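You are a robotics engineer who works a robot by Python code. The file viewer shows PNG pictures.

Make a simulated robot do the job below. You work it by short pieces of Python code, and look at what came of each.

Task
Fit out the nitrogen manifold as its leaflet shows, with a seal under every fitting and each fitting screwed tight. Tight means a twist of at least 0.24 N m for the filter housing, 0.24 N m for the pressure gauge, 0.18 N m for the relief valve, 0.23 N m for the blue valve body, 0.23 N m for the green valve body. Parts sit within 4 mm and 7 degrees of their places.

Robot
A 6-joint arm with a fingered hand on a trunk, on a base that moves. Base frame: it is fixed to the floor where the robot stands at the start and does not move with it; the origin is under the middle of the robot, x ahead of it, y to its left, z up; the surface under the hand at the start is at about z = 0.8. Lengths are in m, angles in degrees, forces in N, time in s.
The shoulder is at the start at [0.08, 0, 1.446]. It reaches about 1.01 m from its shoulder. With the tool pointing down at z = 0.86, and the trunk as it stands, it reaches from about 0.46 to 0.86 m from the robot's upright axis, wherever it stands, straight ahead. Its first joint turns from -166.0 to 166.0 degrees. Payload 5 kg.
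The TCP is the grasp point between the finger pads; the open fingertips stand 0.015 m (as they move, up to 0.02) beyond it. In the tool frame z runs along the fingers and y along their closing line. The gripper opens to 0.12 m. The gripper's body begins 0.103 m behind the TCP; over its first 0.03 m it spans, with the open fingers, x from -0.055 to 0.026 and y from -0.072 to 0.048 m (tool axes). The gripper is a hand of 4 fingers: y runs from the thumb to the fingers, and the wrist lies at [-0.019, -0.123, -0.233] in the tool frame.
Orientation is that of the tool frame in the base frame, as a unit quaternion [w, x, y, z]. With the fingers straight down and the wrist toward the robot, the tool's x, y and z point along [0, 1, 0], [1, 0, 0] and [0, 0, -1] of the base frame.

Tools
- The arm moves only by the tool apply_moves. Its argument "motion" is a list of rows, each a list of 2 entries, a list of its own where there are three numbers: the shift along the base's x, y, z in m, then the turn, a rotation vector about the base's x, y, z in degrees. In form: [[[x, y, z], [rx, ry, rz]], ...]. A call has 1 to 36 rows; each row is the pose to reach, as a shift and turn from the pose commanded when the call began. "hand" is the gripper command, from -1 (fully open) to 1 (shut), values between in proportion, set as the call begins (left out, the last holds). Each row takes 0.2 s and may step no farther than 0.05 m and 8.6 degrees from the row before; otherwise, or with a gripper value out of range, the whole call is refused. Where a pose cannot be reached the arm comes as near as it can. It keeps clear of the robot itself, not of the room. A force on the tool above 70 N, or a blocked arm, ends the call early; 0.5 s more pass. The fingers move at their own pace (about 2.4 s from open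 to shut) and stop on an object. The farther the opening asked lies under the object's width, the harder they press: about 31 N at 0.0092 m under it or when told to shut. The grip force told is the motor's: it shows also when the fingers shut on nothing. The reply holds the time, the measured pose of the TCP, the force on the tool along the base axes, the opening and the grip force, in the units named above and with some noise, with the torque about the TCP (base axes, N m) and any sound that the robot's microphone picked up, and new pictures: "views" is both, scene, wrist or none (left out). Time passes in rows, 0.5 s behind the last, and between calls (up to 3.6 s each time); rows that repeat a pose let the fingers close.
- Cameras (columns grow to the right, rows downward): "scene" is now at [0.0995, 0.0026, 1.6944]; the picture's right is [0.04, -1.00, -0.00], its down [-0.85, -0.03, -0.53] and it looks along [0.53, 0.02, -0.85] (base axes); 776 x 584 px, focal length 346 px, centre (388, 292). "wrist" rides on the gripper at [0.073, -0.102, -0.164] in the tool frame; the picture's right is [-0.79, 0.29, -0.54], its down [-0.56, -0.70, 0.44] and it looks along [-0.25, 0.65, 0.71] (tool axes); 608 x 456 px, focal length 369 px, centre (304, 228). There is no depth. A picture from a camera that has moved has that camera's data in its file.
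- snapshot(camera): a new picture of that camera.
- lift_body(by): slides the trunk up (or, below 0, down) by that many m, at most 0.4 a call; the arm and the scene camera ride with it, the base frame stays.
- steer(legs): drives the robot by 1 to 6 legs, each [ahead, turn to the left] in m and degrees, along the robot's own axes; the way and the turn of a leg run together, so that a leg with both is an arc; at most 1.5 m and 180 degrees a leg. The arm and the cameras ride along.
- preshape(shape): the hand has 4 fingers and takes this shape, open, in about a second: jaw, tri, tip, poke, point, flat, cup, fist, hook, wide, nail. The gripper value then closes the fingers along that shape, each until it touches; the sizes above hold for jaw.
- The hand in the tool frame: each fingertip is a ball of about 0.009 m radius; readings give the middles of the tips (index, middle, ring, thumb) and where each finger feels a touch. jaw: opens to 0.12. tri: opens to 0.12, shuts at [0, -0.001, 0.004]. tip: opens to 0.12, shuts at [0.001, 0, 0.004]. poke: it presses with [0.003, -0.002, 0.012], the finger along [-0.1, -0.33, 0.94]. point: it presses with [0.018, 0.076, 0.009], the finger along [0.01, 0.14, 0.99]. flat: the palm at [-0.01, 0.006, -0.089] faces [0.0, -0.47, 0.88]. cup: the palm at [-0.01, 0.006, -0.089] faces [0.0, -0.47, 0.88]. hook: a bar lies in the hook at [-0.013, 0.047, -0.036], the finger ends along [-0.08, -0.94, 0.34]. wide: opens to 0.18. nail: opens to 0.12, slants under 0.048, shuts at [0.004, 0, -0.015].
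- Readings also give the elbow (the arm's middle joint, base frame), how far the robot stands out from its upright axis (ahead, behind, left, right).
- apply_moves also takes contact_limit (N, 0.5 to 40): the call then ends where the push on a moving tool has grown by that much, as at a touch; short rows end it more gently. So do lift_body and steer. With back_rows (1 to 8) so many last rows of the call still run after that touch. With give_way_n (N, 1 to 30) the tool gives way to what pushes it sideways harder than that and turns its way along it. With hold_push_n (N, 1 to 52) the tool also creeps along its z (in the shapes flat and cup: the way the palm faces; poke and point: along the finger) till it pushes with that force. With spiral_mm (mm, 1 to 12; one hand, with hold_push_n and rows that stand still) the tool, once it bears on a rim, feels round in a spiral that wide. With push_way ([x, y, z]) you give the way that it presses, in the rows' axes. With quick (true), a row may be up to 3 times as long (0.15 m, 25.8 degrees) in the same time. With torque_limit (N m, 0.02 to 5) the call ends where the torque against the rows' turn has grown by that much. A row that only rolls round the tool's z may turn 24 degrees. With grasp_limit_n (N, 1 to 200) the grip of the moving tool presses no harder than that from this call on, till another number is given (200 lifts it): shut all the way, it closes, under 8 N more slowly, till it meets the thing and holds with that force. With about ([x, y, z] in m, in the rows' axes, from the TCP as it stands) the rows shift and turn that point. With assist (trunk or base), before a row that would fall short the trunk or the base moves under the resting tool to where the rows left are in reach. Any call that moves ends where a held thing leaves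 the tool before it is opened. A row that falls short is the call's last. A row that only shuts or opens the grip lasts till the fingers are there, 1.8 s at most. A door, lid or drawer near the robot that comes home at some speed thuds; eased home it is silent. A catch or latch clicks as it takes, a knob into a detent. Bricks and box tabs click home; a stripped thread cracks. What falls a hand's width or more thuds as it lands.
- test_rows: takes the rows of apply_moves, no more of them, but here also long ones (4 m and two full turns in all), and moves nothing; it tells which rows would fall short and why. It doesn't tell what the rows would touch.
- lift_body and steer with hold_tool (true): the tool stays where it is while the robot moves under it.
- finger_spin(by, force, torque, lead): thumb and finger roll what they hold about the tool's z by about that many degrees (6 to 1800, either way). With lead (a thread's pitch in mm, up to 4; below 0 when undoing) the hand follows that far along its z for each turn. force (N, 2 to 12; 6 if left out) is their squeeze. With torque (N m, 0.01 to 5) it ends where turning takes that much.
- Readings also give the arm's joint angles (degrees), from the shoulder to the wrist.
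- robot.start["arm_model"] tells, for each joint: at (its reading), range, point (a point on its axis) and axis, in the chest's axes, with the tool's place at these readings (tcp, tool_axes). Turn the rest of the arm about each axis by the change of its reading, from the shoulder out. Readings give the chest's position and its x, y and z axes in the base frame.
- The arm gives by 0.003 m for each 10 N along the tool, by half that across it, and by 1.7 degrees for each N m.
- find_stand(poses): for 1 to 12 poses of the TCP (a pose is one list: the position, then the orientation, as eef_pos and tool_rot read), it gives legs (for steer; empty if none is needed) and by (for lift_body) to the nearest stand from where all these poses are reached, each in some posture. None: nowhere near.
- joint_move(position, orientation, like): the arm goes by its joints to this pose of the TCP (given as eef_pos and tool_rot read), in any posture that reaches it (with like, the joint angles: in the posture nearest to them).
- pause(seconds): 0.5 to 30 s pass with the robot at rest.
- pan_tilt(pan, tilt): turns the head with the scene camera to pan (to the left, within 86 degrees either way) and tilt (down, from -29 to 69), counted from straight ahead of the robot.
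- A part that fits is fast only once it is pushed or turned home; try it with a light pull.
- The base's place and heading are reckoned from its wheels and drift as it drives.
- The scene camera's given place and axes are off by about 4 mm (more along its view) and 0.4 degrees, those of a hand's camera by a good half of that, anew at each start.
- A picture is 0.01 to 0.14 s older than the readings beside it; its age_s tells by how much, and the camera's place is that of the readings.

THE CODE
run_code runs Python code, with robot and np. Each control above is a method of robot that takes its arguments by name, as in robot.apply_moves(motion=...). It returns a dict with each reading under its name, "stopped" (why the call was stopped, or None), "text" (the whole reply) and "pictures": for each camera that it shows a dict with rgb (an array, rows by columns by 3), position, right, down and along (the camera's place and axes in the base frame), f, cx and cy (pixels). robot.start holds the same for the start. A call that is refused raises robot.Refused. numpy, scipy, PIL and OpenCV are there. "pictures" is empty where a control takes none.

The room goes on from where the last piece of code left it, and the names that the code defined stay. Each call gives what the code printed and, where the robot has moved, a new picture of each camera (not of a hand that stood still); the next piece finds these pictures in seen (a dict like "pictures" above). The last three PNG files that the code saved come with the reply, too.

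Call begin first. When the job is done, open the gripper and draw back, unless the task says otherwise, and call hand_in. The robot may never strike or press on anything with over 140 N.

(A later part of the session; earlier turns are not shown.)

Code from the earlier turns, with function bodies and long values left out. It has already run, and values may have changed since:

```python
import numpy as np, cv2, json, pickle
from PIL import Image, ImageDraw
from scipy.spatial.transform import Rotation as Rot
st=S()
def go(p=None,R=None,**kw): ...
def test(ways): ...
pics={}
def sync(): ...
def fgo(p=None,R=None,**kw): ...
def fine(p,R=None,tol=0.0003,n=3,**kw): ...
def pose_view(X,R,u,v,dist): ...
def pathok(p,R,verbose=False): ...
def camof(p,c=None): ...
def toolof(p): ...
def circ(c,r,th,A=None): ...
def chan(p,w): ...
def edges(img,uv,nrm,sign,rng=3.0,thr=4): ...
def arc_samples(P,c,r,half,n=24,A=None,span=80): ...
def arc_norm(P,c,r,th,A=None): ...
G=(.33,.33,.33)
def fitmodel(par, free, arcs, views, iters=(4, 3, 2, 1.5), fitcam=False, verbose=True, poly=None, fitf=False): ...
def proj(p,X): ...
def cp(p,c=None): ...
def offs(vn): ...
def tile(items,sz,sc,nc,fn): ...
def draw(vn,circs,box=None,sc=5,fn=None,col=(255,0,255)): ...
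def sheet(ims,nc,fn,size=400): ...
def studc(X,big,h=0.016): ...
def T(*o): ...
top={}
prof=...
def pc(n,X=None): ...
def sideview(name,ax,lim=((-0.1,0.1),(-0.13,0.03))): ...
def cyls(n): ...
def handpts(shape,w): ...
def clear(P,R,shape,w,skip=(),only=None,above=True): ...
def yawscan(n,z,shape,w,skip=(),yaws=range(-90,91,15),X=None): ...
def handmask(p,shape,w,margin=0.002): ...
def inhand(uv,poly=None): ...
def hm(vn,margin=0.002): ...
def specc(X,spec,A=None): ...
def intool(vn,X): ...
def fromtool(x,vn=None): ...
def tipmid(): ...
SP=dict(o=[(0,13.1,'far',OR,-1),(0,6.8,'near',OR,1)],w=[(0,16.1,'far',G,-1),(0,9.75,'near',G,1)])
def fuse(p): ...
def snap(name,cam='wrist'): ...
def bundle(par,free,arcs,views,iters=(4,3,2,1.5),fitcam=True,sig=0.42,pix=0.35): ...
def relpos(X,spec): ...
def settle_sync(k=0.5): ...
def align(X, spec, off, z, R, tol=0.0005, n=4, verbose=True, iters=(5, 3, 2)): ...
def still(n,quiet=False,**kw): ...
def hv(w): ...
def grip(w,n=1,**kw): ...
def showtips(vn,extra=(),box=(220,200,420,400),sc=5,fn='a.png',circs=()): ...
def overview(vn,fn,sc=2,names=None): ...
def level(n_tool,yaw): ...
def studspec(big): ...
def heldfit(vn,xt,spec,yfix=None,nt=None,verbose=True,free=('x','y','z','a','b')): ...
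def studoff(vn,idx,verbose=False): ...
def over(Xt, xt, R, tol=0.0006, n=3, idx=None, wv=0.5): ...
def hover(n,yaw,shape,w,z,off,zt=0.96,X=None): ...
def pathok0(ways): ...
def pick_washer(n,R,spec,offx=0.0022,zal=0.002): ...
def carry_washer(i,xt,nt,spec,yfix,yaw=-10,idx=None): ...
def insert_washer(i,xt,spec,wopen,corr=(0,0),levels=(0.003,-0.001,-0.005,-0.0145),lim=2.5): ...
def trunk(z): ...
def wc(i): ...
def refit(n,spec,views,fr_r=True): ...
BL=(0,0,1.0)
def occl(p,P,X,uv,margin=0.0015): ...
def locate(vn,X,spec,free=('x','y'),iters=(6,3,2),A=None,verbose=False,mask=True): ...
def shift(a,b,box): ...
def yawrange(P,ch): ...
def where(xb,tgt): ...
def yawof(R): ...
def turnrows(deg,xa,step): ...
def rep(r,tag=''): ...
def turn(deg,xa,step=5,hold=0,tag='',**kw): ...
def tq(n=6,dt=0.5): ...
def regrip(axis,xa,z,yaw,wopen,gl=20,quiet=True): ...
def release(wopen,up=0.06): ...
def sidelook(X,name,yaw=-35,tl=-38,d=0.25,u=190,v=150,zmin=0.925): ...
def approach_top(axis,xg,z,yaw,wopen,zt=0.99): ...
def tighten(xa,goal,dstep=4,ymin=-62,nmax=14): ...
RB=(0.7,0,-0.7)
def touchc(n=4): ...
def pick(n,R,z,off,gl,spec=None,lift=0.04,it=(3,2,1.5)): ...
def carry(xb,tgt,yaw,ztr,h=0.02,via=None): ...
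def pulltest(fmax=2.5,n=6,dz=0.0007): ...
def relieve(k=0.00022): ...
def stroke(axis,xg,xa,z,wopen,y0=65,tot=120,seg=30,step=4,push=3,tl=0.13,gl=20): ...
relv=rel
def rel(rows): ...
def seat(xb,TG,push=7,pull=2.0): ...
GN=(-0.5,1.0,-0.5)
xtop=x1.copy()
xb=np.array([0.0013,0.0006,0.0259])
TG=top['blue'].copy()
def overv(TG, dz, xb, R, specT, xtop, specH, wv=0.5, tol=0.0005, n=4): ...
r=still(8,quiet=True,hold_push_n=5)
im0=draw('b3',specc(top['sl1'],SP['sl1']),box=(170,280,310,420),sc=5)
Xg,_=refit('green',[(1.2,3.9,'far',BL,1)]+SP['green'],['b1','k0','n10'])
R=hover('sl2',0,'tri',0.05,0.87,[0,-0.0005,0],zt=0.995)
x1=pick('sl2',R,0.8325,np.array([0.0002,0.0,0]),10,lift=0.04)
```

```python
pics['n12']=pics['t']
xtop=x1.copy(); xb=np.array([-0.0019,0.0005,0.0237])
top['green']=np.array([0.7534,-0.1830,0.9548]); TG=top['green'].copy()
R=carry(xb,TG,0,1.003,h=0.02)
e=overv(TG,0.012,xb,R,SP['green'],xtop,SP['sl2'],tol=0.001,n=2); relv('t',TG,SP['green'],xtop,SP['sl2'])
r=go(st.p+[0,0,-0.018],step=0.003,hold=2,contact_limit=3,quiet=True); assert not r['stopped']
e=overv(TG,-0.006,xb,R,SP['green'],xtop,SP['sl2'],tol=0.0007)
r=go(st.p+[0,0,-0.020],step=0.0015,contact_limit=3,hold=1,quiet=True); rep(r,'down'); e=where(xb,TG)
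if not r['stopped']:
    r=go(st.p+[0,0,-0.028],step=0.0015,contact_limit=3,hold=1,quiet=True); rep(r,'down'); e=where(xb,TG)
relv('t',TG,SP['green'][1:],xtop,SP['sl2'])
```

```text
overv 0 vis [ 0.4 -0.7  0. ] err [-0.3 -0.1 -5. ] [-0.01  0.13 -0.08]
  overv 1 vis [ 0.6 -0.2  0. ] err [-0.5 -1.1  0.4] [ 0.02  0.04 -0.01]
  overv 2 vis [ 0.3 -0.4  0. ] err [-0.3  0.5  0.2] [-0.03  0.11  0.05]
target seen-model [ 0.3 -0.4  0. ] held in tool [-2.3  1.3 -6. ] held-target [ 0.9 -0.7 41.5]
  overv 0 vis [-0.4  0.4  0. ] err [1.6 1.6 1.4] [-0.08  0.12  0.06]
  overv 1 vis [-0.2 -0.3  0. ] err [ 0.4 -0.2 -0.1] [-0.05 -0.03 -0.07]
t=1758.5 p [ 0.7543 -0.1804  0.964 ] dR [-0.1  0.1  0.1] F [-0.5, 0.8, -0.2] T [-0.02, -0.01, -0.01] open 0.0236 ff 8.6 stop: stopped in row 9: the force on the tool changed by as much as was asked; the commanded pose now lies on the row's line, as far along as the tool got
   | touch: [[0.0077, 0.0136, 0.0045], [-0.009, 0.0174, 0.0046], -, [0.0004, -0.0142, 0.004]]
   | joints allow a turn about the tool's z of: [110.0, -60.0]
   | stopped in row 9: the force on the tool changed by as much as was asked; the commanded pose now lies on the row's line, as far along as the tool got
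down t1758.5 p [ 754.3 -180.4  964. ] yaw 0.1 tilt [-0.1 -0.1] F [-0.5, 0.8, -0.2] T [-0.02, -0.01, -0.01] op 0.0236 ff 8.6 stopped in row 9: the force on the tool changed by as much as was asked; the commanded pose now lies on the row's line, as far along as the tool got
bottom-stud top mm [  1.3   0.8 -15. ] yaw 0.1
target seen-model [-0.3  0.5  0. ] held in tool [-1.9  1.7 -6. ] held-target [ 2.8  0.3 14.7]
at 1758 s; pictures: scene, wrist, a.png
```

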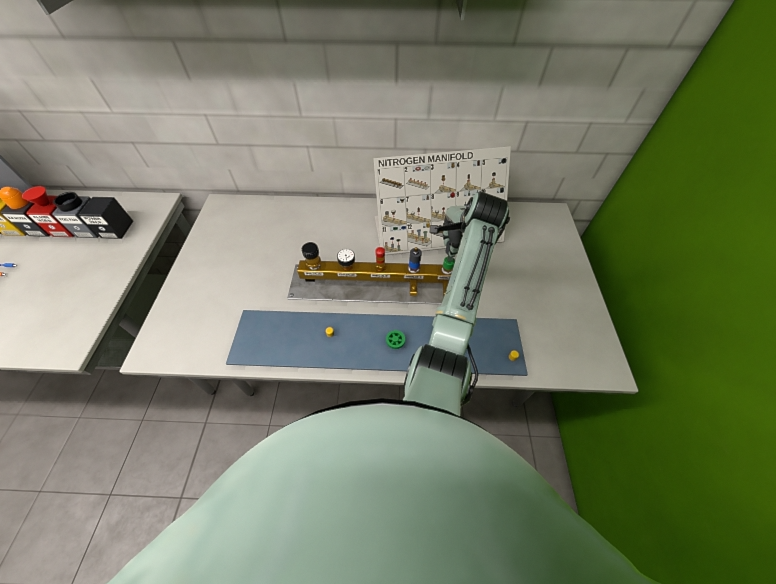

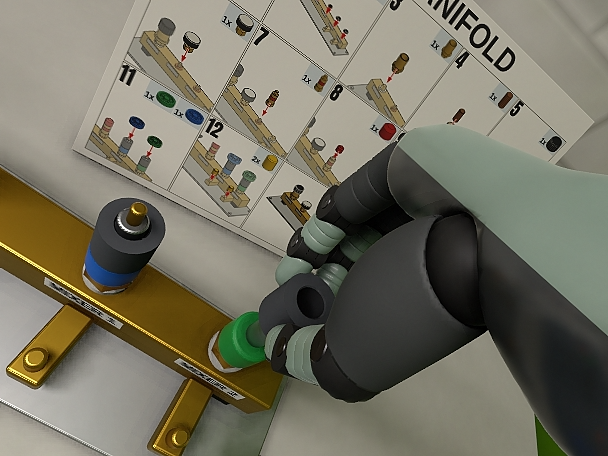

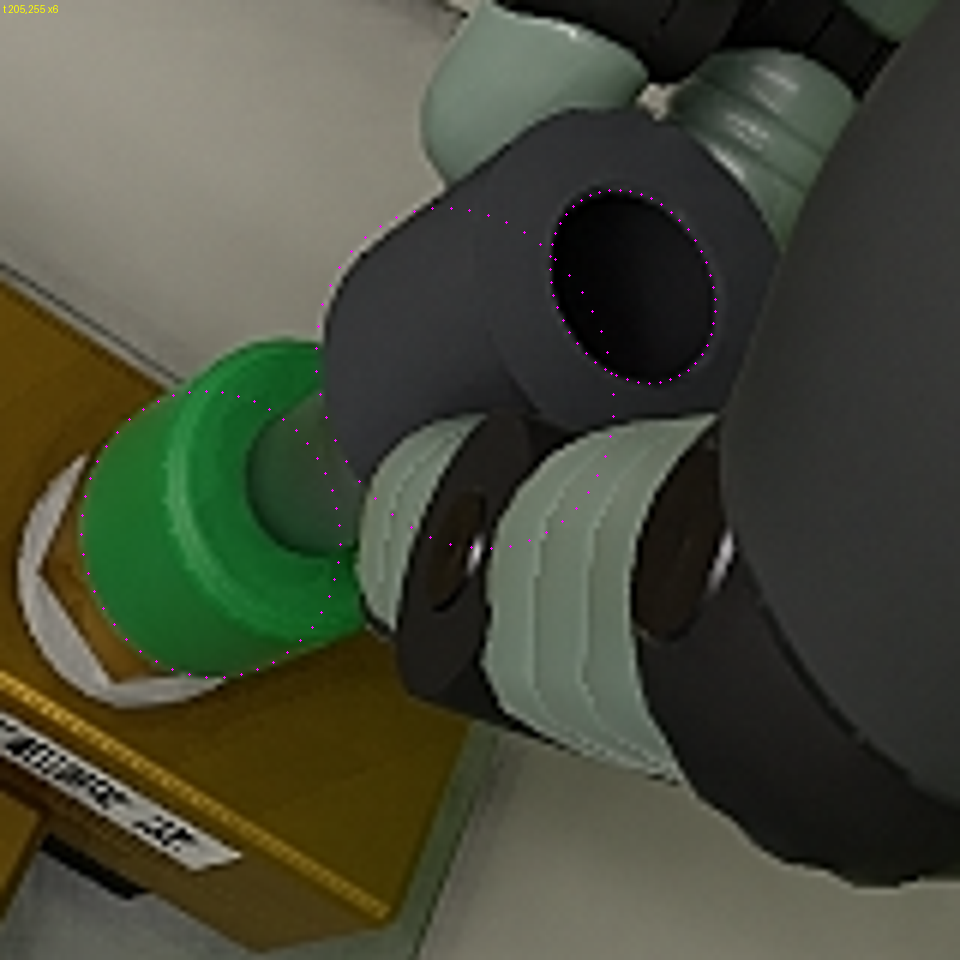

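```python
r=go(st.p+[-0.0022,-0.0007,0.0015],hold=3,quiet=True); rep(r,'shift'); where(xb,TG); relv('t',TG,SP['green'][1:],xtop,SP['sl2'])
r=go(st.p+[0,0,-0.018],step=0.001,contact_limit=3,hold=1,quiet=True); rep(r,'down'); e=where(xb,TG)
if not r['stopped']:
    r=go(st.p+[0,0,-0.022],step=0.0015,contact_limit=3,hold=1,quiet=True); rep(r,'down'); e=where(xb,TG)
relv('t',TG,SP['green'][1:],xtop,SP['sl2'])
```

```text
shift t1759.4 p [ 751.8 -180.1  965.2] yaw 0.1 tilt [0.1 0.1] F [0.08, 0.0, -0.41] T [0.03, 0.02, 0.02] op 0.0236 ff 7.2
bottom-stud top mm [ -1.1   0.9 -13. ] yaw 0.1
target seen-model [-0.6  0.2  0. ] held in tool [-1.9  1.6 -6. ] held-target [ 0.5  0.6 16.7]
down t1763.5 p [ 752.9 -181.4  945.4] yaw 0.1 tilt [0.1 0.1] F [0.1, -0.8, 0.3] T [-0.02, -0.01, -0.02] op 0.0236 ff 7.3
bottom-stud top mm [ -0.3  -0.6 -32.7] yaw 0.1
t=1767.1 p [ 0.7514 -0.1814  0.9297] dR [-0.1 -0.1  0.1] F [0.3, -0.1, 0.5] T [0.03, -0.01, 0.01] open 0.0248 ff 8.7 stop: stopped in row 15: the force on the tool changed by as much as was asked; the commanded pose now lies on the row's line, as far along as the tool got
   | touch: [[0.0079, 0.0134, 0.0038], [-0.0085, 0.0178, 0.0044], -, [-0.0014, -0.0142, 0.0033]]
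   | joints allow a turn about the tool's z of: [110.0, -60.0]
   | stopped in row 15: the force on the tool changed by as much as was asked; the commanded pose now lies on the row's line, as far along as the tool got
down t1767.1 p [ 751.4 -181.4  929.7] yaw 0.1 tilt [ 0.1 -0.1] F [0.3, -0.1, 0.5] T [0.03, -0.01, 0.01] op 0.0248 ff 8.7 stopped in row 15: the force on the tool changed by as much as was asked; the commanded pose now lies on the row's line, as far along as the tool got
bottom-stud top mm [ -0.9  -0.1 -48.9] yaw -0.0
target seen-model [0.2 0.1 0. ] held in tool [-2.3  2.  -6. ] held-target [  0.3  -0.6 -19.2]
at 1767 s; pictures: scene, wrist, a.png
```

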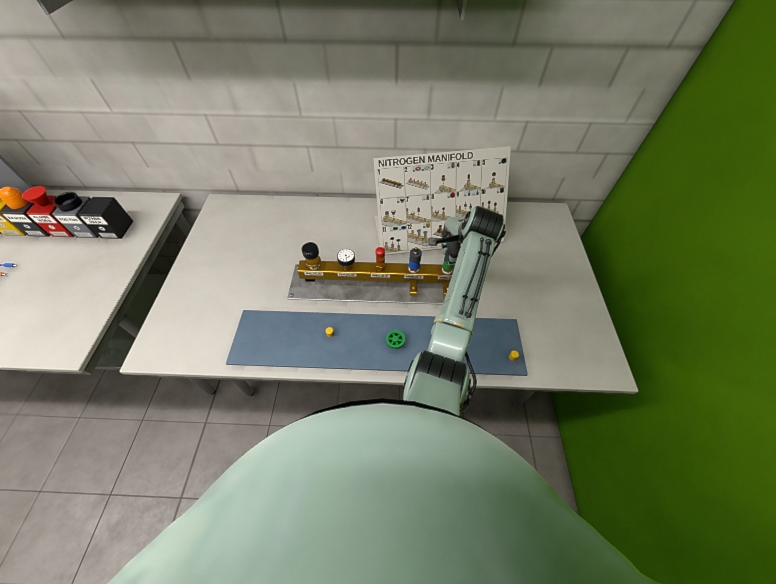

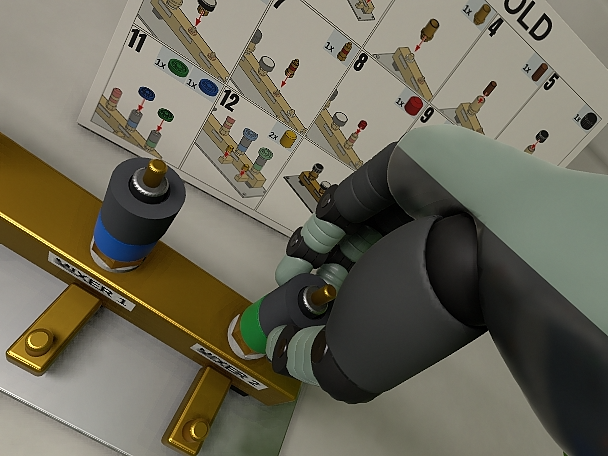

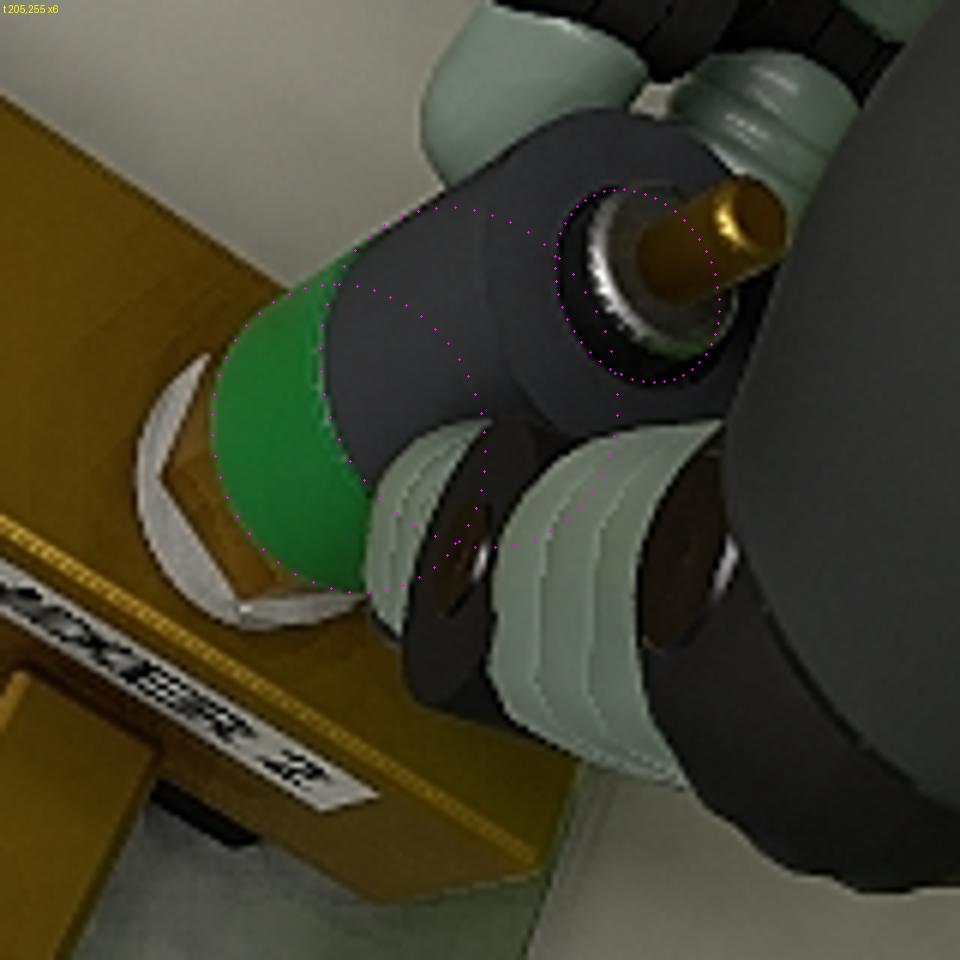

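```python
pics['n13']=pics['t']
r=still(8,quiet=True,hold_push_n=4); rep(r,'push'); where(xb,TG)
release(0.052,up=0.062); still(1,quiet=True); snap('b4')
top['sl2']=np.array([TG[0],TG[1],0.9362])
print(prof['gw'],top['gw'],top['bw'])
specw=lambda w,s:[(1.5,26,'far',w,s),(11,26,'near',w,s)]
ims=[]
for n,vs,w,s in (('gw',('p3','p4','c2','c6','n8','n9'),GN,-1),('bw',('q5','n0','n1','n11','n12','c7'),RB,1)):
    X=top[n]
    for vn in vs:
        u,v=proj(cp(pics[vn]),X-[0,0,0.008]); ims.append(draw(vn,specc(X,specw(w,s)),box=(int(u-56),int(v-56),int(u+56),int(v+56)),sc=4))
sheet(ims,4,'a.png',450)
```

```text
push t1768.8 p [ 752.1 -180.5  927.9] yaw 0.1 tilt [0.2 0. ] F [-0.22, -0.28, 3.27] T [0.01, -0.01, 0.02] op 0.0245 ff 10.0
bottom-stud top mm [ -0.4   0.5 -50.1] yaw 0.1
[(0, 8), (1, 26), (1, 18.5), (11, 26)] [ 0.5411 -0.0232  0.8279] [ 0.5711 -0.158   0.826 ]
at 1773 s; pictures: scene, wrist, a.png
```

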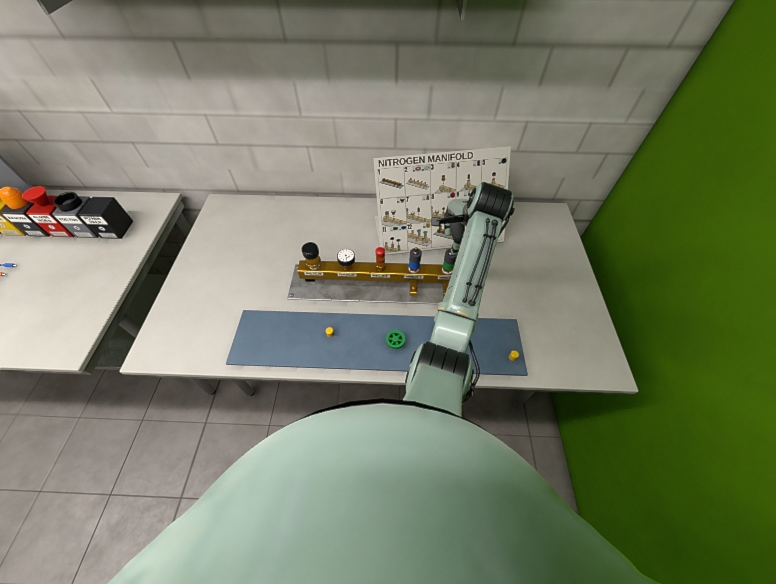

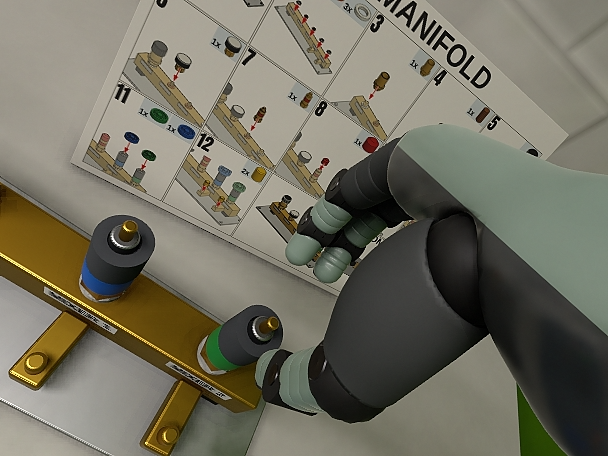

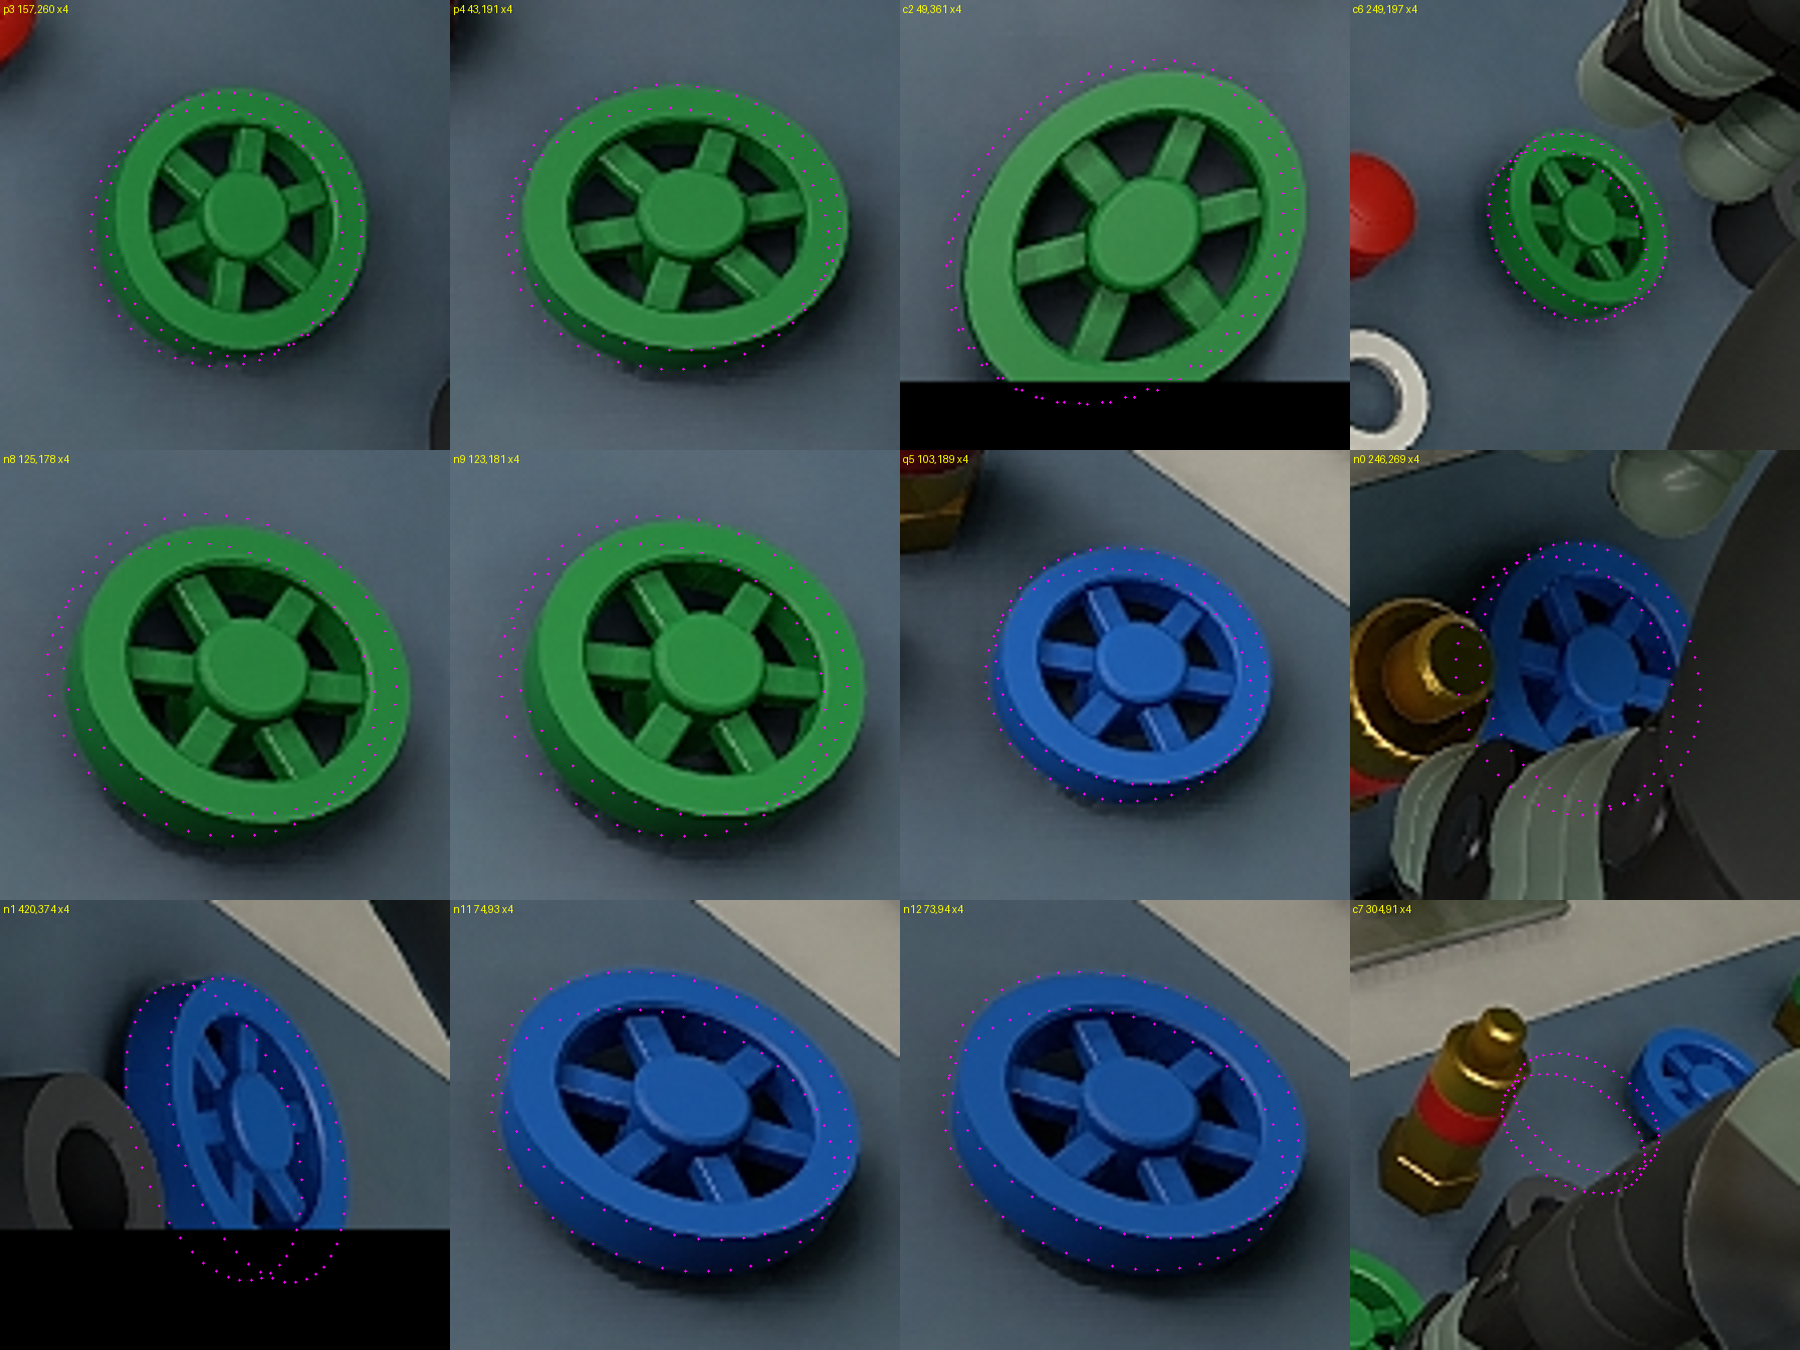

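```python
top['gw']=np.array([0.5411,-0.0248,0.8265])
Xw,spw=refit('gw',[(1.0,25,'far',GN,-1),(1.0,25,'near',G,-1),(11,25,'near',GN,-1)],['p3','p4','c6','n8','n9']); print(Xw,spw)
Xv,spv=refit('bw',[(1.0,25,'far',RB,1),(1.0,25,'near',G,-1),(11,25,'near',RB,1)],['q5','n1','n11','n12']); print(Xv,spv)
ims=[]
for X,sp_,vs in ((Xw,spw,('p3','p4','c6','n8')),(Xv,spv,('q5','n1','n11','n12'))):
    for vn in vs:
        u,v=proj(cp(pics[vn]),X-[0,0,0.008]); ims.append(draw(vn,specc(X,sp_+[(0.5,8.5,'far',G,1)]),box=(int(u-56),int(v-56),int(u+56),int(v+56)),sc=4))
sheet(ims,4,'a.png',450)
yawscan('bw',0.8245,'tri',0.068); yawscan('gw',0.8245,'tri',0.068)
```

```text
n 356 med 0.072 {'x': '543.0(0.30)', 'y': '-25.0(0.20)', 'z': '826.7(0.52)', 'r0': '25.8(0.08)', 'r1': '25.9(0.07)', 'r2': '25.6(0.08)', 'd2': '12.3(0.21)'}
[ 0.7648 -0.6418  1.5005] [-0.0981 -0.2405 -0.1095] [2.5  2.5  2.5  0.25 0.25 0.25]
off rms [0.4879 0.6031 0.1687]
[ 0.543  -0.025   0.8267] [(1.0, np.float64(25.8), 'far', (-0.5, 1.0, -0.5), -1), (1.0, np.float64(25.86), 'near', (0.33, 0.33, 0.33), -1), (np.float64(12.3), np.float64(25.6), 'near', (-0.5, 1.0, -0.5), -1)]
n 222 med 0.059 {'x': '571.4(1.09)', 'y': '-159.0(0.38)', 'z': '826.4(1.54)', 'r0': '25.9(0.18)', 'r1': '26.0(0.19)', 'r2': '25.8(0.19)', 'd2': '12.2(0.23)'}
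[ 0.7648 -0.6418  1.5005] [-0.0981 -0.2405 -0.1095] [2.5  2.5  2.5  0.25 0.25 0.25]
off rms [0.0525 0.0635 0.297 ]
[ 0.5714 -0.159   0.8264] [(1.0, np.float64(25.87), 'far', (0.7, 0, -0.7), 1), (1.0, np.float64(25.96), 'near', (0.33, 0.33, 0.33), -1), (np.float64(12.2), np.float64(25.76), 'near', (0.7, 0, -0.7), 1)]
bw -90:53(gw)  -75:51(gw)  -60:54(gw)  -45:62(gw)  -30:72(gw)  -15:85(gw)  0:89(green)  15:91(green)  30:85(gw)  45:72(gw)  60:60(gw)  75:52(gw) x  90:48(gw) x
gw -90:48(bw) x  -75:44(bw)  -60:43(bw)  -45:49(bw)  -30:60(bw)  -15:68(bw)  0:74(bw)  15:79(bw)  30:81(bw)  45:83(bw)  60:71(bw)  75:60(bw)  90:53(bw) x
at 1773 s; pictures: a.png
```

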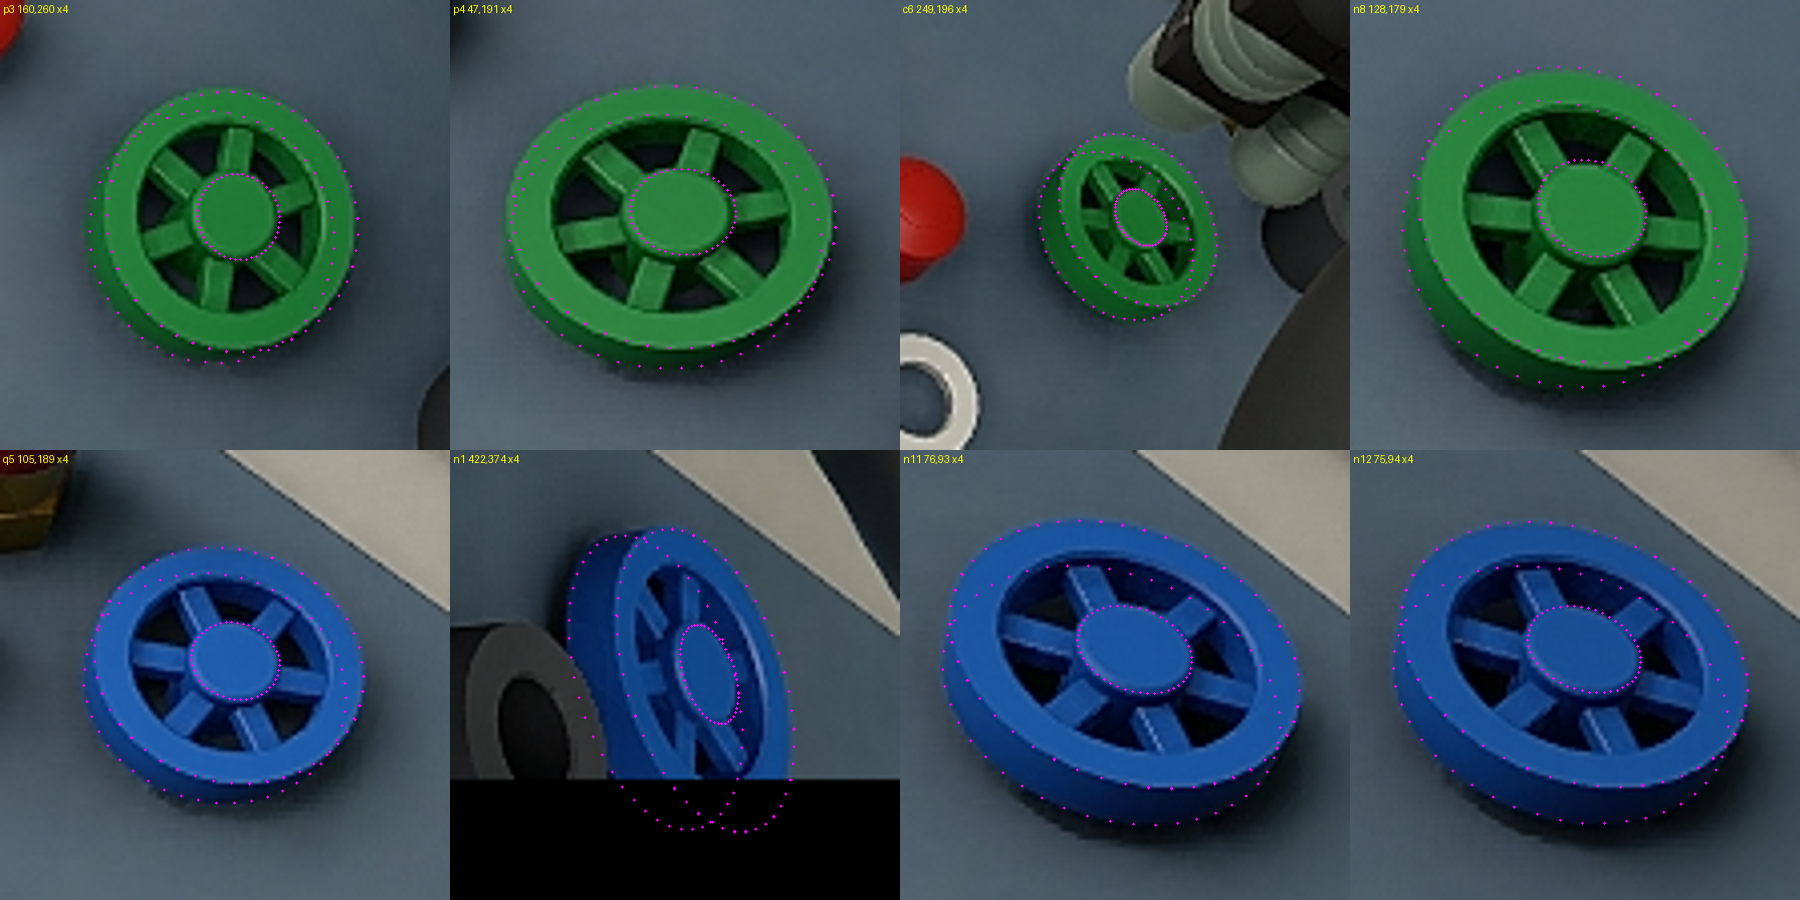

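```python
top['gw']=np.array([Xw[0],Xw[1],0.8266]); top['bw']=np.array([Xv[0],Xv[1],0.8266])
SP['gw']=[(1.0,25.85,'far',GN,-1),(1.0,25.9,'near',G,-1),(12.25,25.7,'near',GN,-1)]
SP['bw']=[(1.0,25.85,'far',RB,1),(1.0,25.9,'near',G,-1),(12.25,25.7,'near',RB,1)]
R=hover('bw',0,'tri',0.068,0.86,[0,-0.0003,0],zt=0.995)
pics['n14']=pics['t']
x1=pick('bw',R,0.8243,np.array([0.0,-0.0003,0]),10,lift=0.04); print(x1, st.p)
print([k for k in pics])
```

```text
t=1778.3 p [ 0.5717 -0.1572  0.8595] dR [ 0.1 -0.1  0.1] F [-0.6, -0.2, -0.3] T [-0.06, 0.0, 0.0] open 0.0655 ff 0.0 stop: None
   | mean force: [-0.09, 0.11, -0.15]
   | joints allow a turn about the tool's z of: [120.0, -100.0]
  align 0 seen-model [0.3 0.3 0. ] err [ 0.2 -1.6  1.1] [-0.01  0.11 -0.08]
  align 1 seen-model [-0.  -0.1  0. ] err [-1.3  0.6  0.4] [-0.05  0.07 -0.1 ]
  align 2 seen-model [-0.3 -0.   0. ] err [-0.1  0.6  0.5] [-0.04  0.1  -0.01]
  align 0 seen-model [-0.8 -0.2  0. ] err [ 2.5 -0.1  0.3] [-0.05  0.09 -0.12]
  align 1 seen-model [-0.2 -0.9  0. ] err [-0.6 -0.1 -0.5] [-0.03  0.14 -0.08]
grip t1784.9 p [ 571.8 -160.1  824.5] yaw 0.1 tilt [ 0.1 -0.1] F [0.17, 0.11, 0.15] T [0.01, 0.0, -0.02] op 0.0449 ff 10.2
lift t1786.4 p [ 572.6 -160.2  864.1] yaw 0.1 tilt [ 0.1 -0.1] F [-0.17, 0.05, -0.07] T [0.01, 0.0, 0.04] op 0.0449 ff 9.8
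g0 top in tool [-0.1 -0.9 -1.8]
g top in tool [-0.3  1.4 -1.8]
t top in tool [-0.2  1.3 -1.8]
touch centre [0.9 0.5] r 25.5 z [5.2 3.8 2.9] F [0.25, 0.14, -0.15]
[-0.0002  0.0013 -0.0018] [ 0.5734 -0.1603  0.866 ]
['leaf1', 'leaf2', 'leaf3', 'm0', 'm1', 'm2', 'm3', 'scene1', 'p0', 'p1', 'p2', 'p3', 'p4', 'p5', 'p6', 'p7', 'scene2', 'c0', 'c1', 'c2', 'c3', 'c4', 'c5', 'c6', 'c7', 'c8', 't', 'nail0.06', 'nail0.045', 'nail0.03', 'tip0.06', 'tip0.045', 'tip0.03', 'tri0.06', 'tri0.045', 'tri0.03', 's00', 's01', 's10', 's11', 's20', 's21', 's30', 's31', 's40', 's41', 'h_nail', 'h_nail30', 'h_tip', 'h_tri', 'q5', 'sc', 'g', 'v3', 'v4', 'v5', 'v0', 'v1', 'hh', 'g0', 'hg0', 'o1', 'hs1', 'e1', 'n0', 'r0', 'r1', 'r2', 'n1', 'n2', 'b0', 'n3', 'n4', 'n5', 'n6', 'n7', 'b1', 'k0', 'k1', 'b2', 'n8', 'n9', 'n10', 'b3', 'n11', 'n12', 'n13', 'b4', 'n14']
at 1788 s; pictures: scene, wrist, a.png, b.png
```

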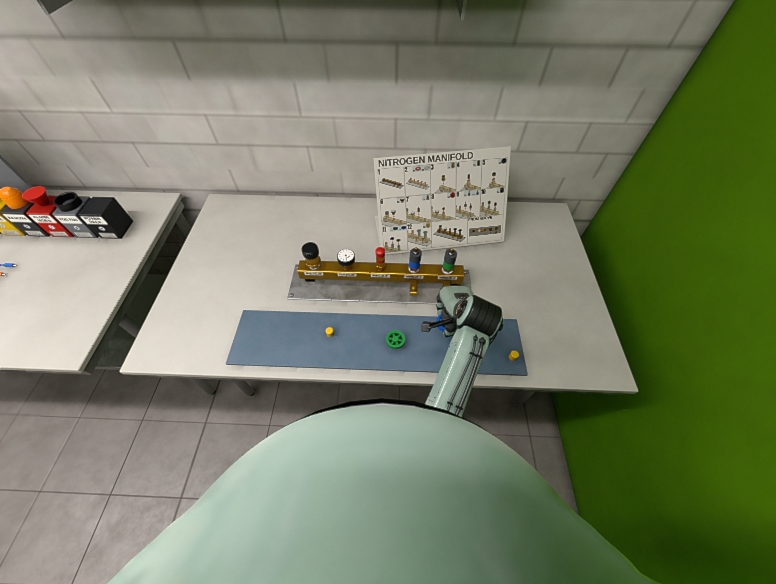

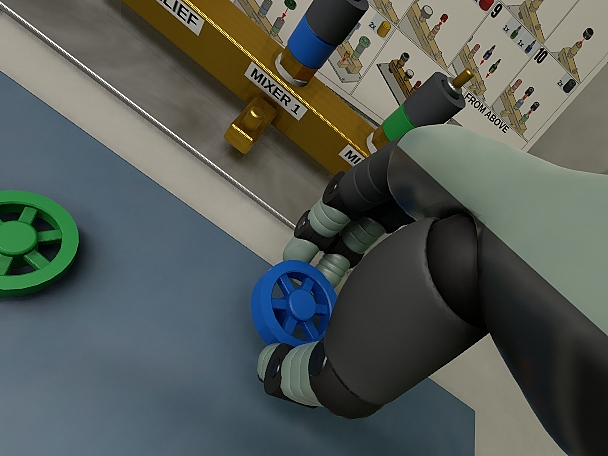

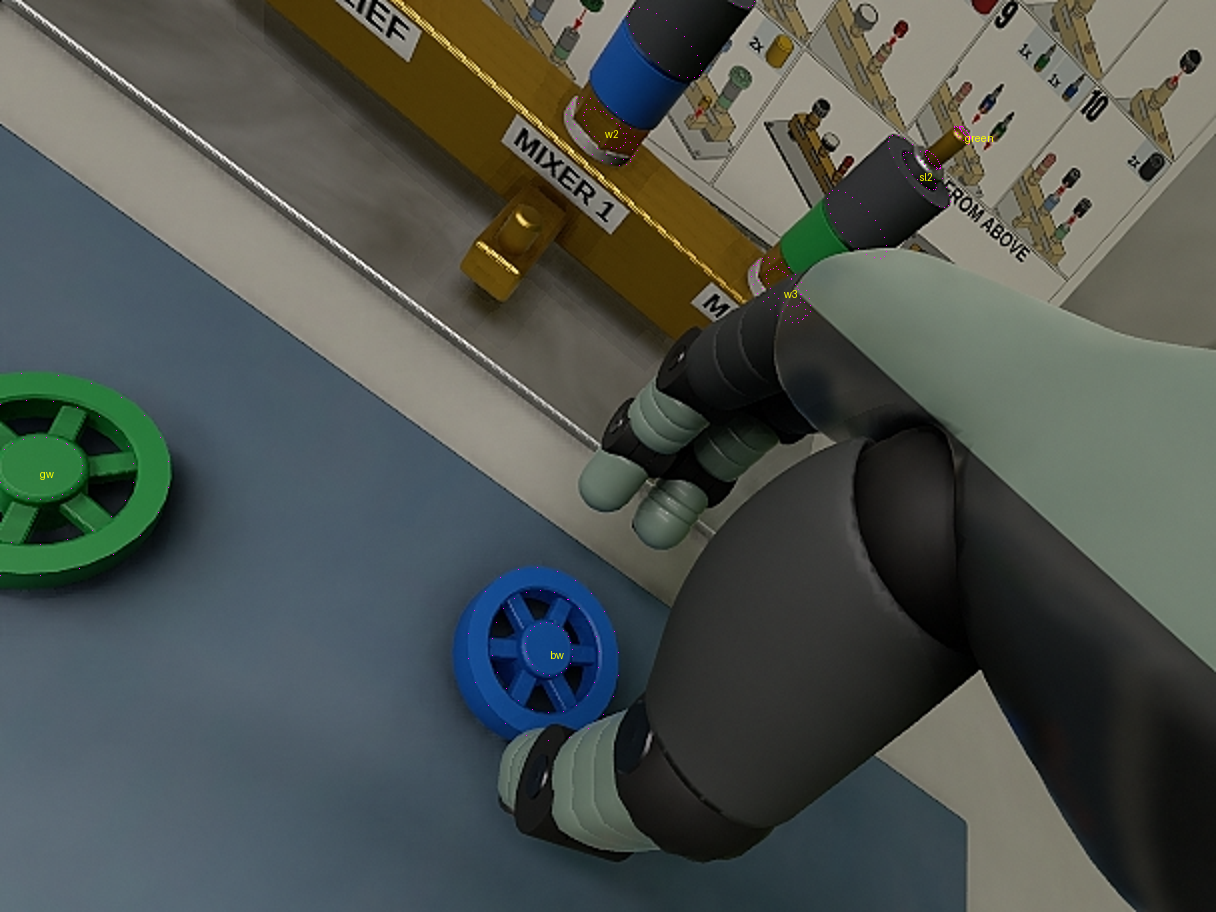

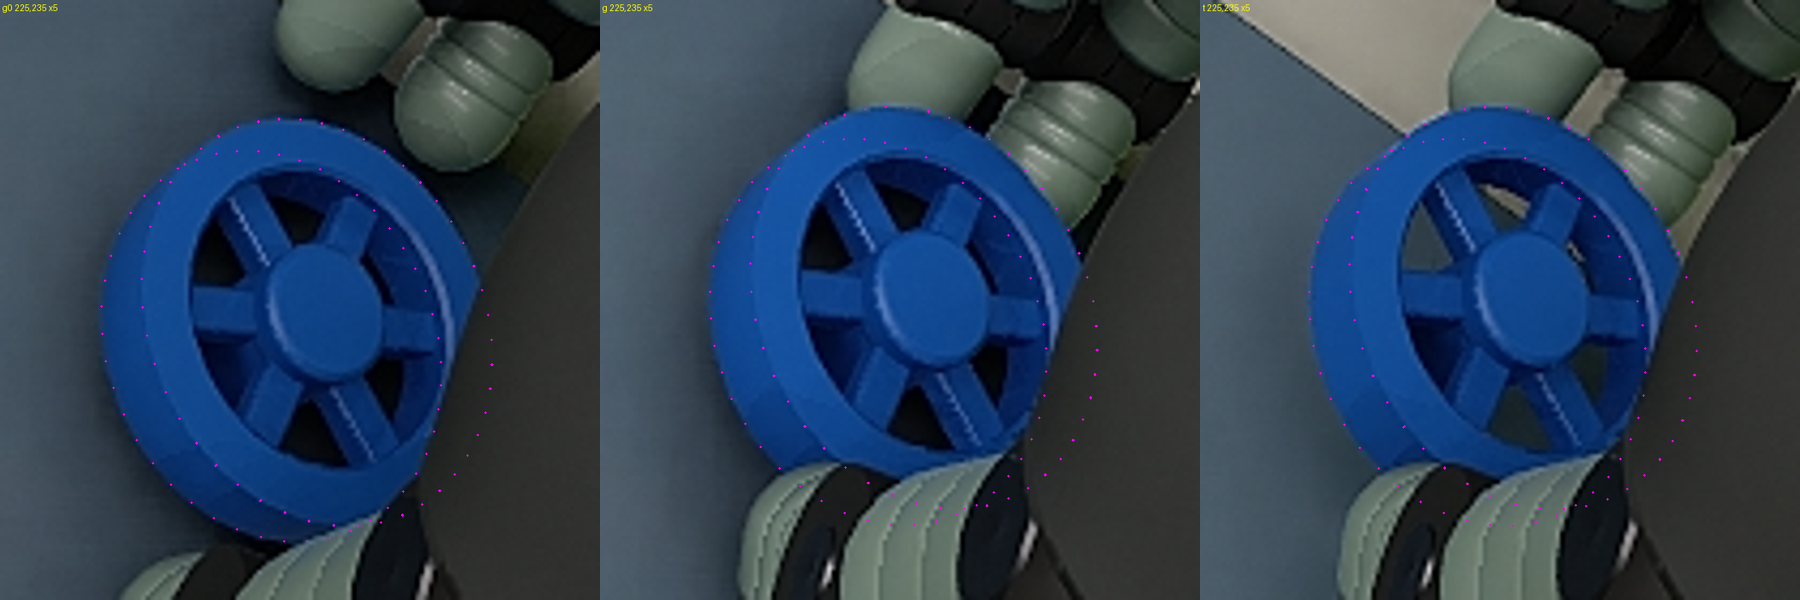

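```python
xtop=x1.copy(); xb=np.array([0.0,0.0012,0.0172])
ims=[draw(vn,[],sc=2) for vn in ('leaf1','leaf2','leaf3')]
def topview(vn,X,half=0.032,n=500):
    g=np.linspace(half,-half,n); xx,yy=np.meshgrid(g,g,indexing='ij')
    Pw=np.stack([X[0]+xx,X[1]+yy,np.full_like(xx,X[2])],-1).reshape(-1,3)
    uv=proj(cp(pics[vn]),Pw).reshape(n,n,2).astype(np.float32)
    import cv2
    return Image.fromarray(cv2.remap(pics[vn]['rgb'],uv[...,0],uv[...,1],cv2.INTER_CUBIC))
sheet([topview('t',fromtool(xtop,'t')-[0,0,0.003]),topview('n8',top['gw']-[0,0,0.003]),draw('n11',[],box=(365,25,450,110),sc=6)],3,'b.png',500)
sheet(ims,2,'a.png',900)
```

```text
Traceback (most recent call last):
  File "code151", line 2, in <module>
    ims=[draw(vn,[],sc=2) for vn in ('leaf1','leaf2','leaf3')]
         ~~~~^^^^^^^^^^^^
  File "code21", line 9, in draw
    uv=np.concatenate([proj(P,circ(g[0],g[1],np.linspace(0,6.28,20),g[2] if len(g)>2 else None)) for g in circs]); c=(uv.min(0)+uv.max(0))/2; h=int(np.abs(uv-c).max()+10); box=(int(c[0])-h,int(c[1])-h,int(c[0])+h,int(c[1])+h)
ValueError: need at least one array to concatenate
at 1788 s; pictures: none, as the robot has not moved
```

```python
ims=[Image.fromarray(pics[vn]['rgb']).resize((1216,912),Image.BICUBIC) for vn in ('leaf2','leaf3')]
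def topview(vn,X,half=0.032,n=500):
    g=np.linspace(half,-half,n); xx,yy=np.meshgrid(g,g,indexing='ij')
    Pw=np.stack([X[0]+xx,X[1]+yy,np.full_like(xx,X[2])],-1).reshape(-1,3)
    uv=proj(cp(pics[vn]),Pw).reshape(n,n,2).astype(np.float32)
    import cv2
    return Image.fromarray(cv2.remap(pics[vn]['rgb'],uv[...,0],uv[...,1],cv2.INTER_CUBIC))
sheet([topview('t',fromtool(xtop,'t')-[0,0,0.003]),topview('n8',top['gw']-[0,0,0.003]),draw('n11',[],box=(365,25,450,110),sc=6)],3,'b.png',500)
ims[1].save('a.png')
```

```text
at 1788 s; pictures: b.png, a.png
```

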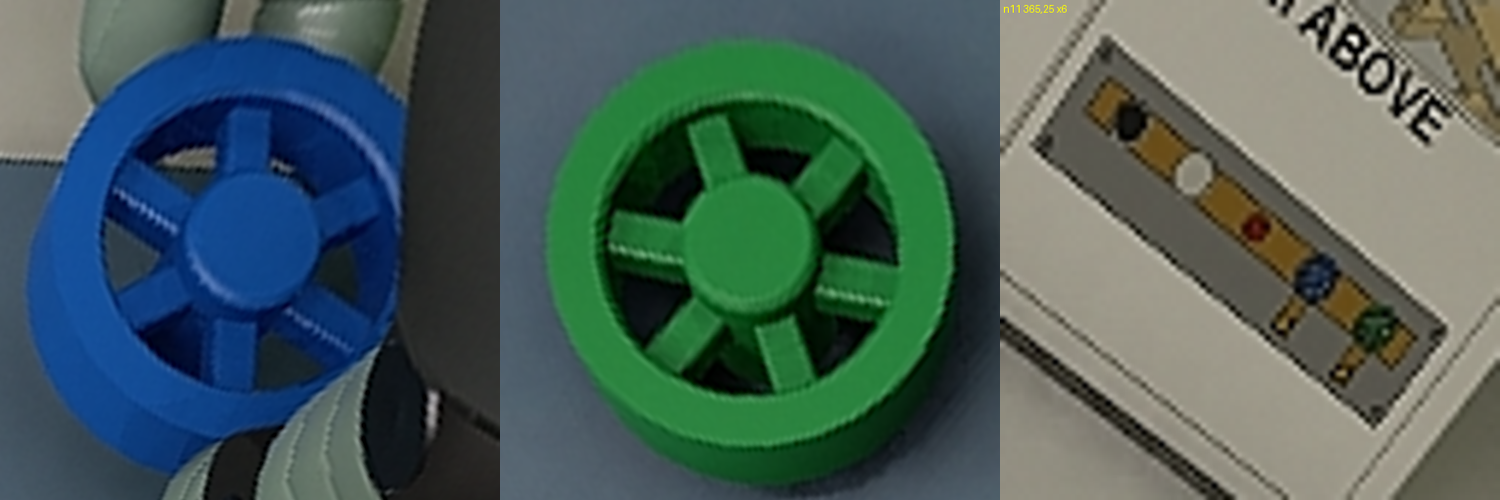

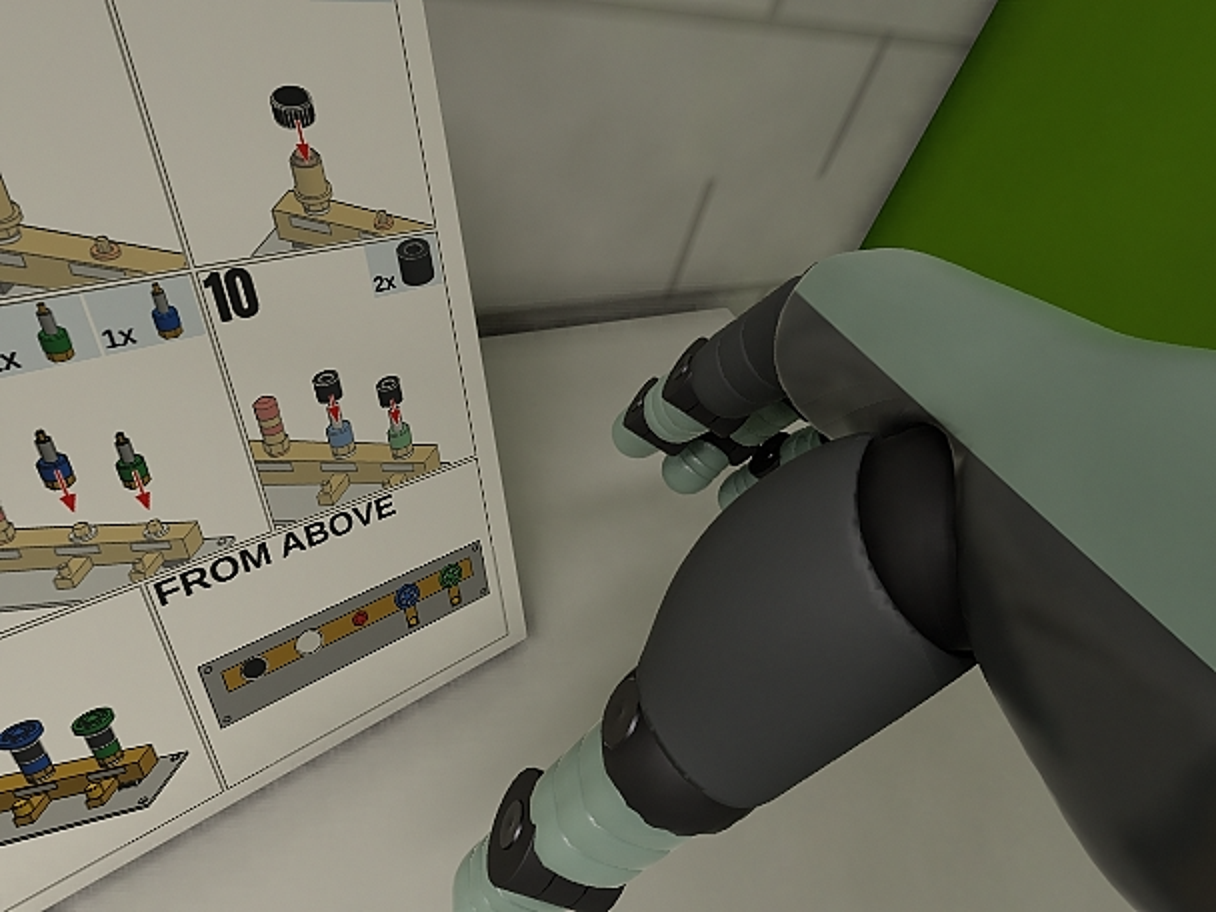

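```python
TG=top['blue'].copy()
still(1,quiet=True,hand=1.0,grasp_limit_n=13)
R=carry(xb,TG,0,1.005,h=0.025)
e=overv(TG,0.022,xb,R,SP['blue'][1:],xtop,SP['bw'],tol=0.001,n=2); Xt,Xh=relv('t',TG,SP['blue'][1:],xtop,SP['bw'])
Pt,Rt=toolof(pics['t']); A=Rt@np.diag([1,-1,-1.])
Xh,Ah=locate('t',Xh,SP['bw'],free=('x','y','z','a','b'),iters=(2,1.5),A=A); print(intool('t',Xh)*1000, np.degrees(Ah[:2,2])); touchc()
```

```text
overv 0 vis [-0.7  1.1  0. ] err [-0.1  0.1 -1.4] [-0.04 -0.01 -0.02]
target seen-model [-0.7  1.1  0. ] held in tool [-0.2  0.6 -1.8] held-target [-0.1 -0.8 42.4]
[-0.1727  0.4845 -1.9381] [ 0.0771 -0.3467]
touch centre [ 0.9 -0.1] r 25.7 z [4.9 4.  4. ] F [0.33, 0.24, -0.33]
at 1795 s; pictures: scene, wrist, a.png
```

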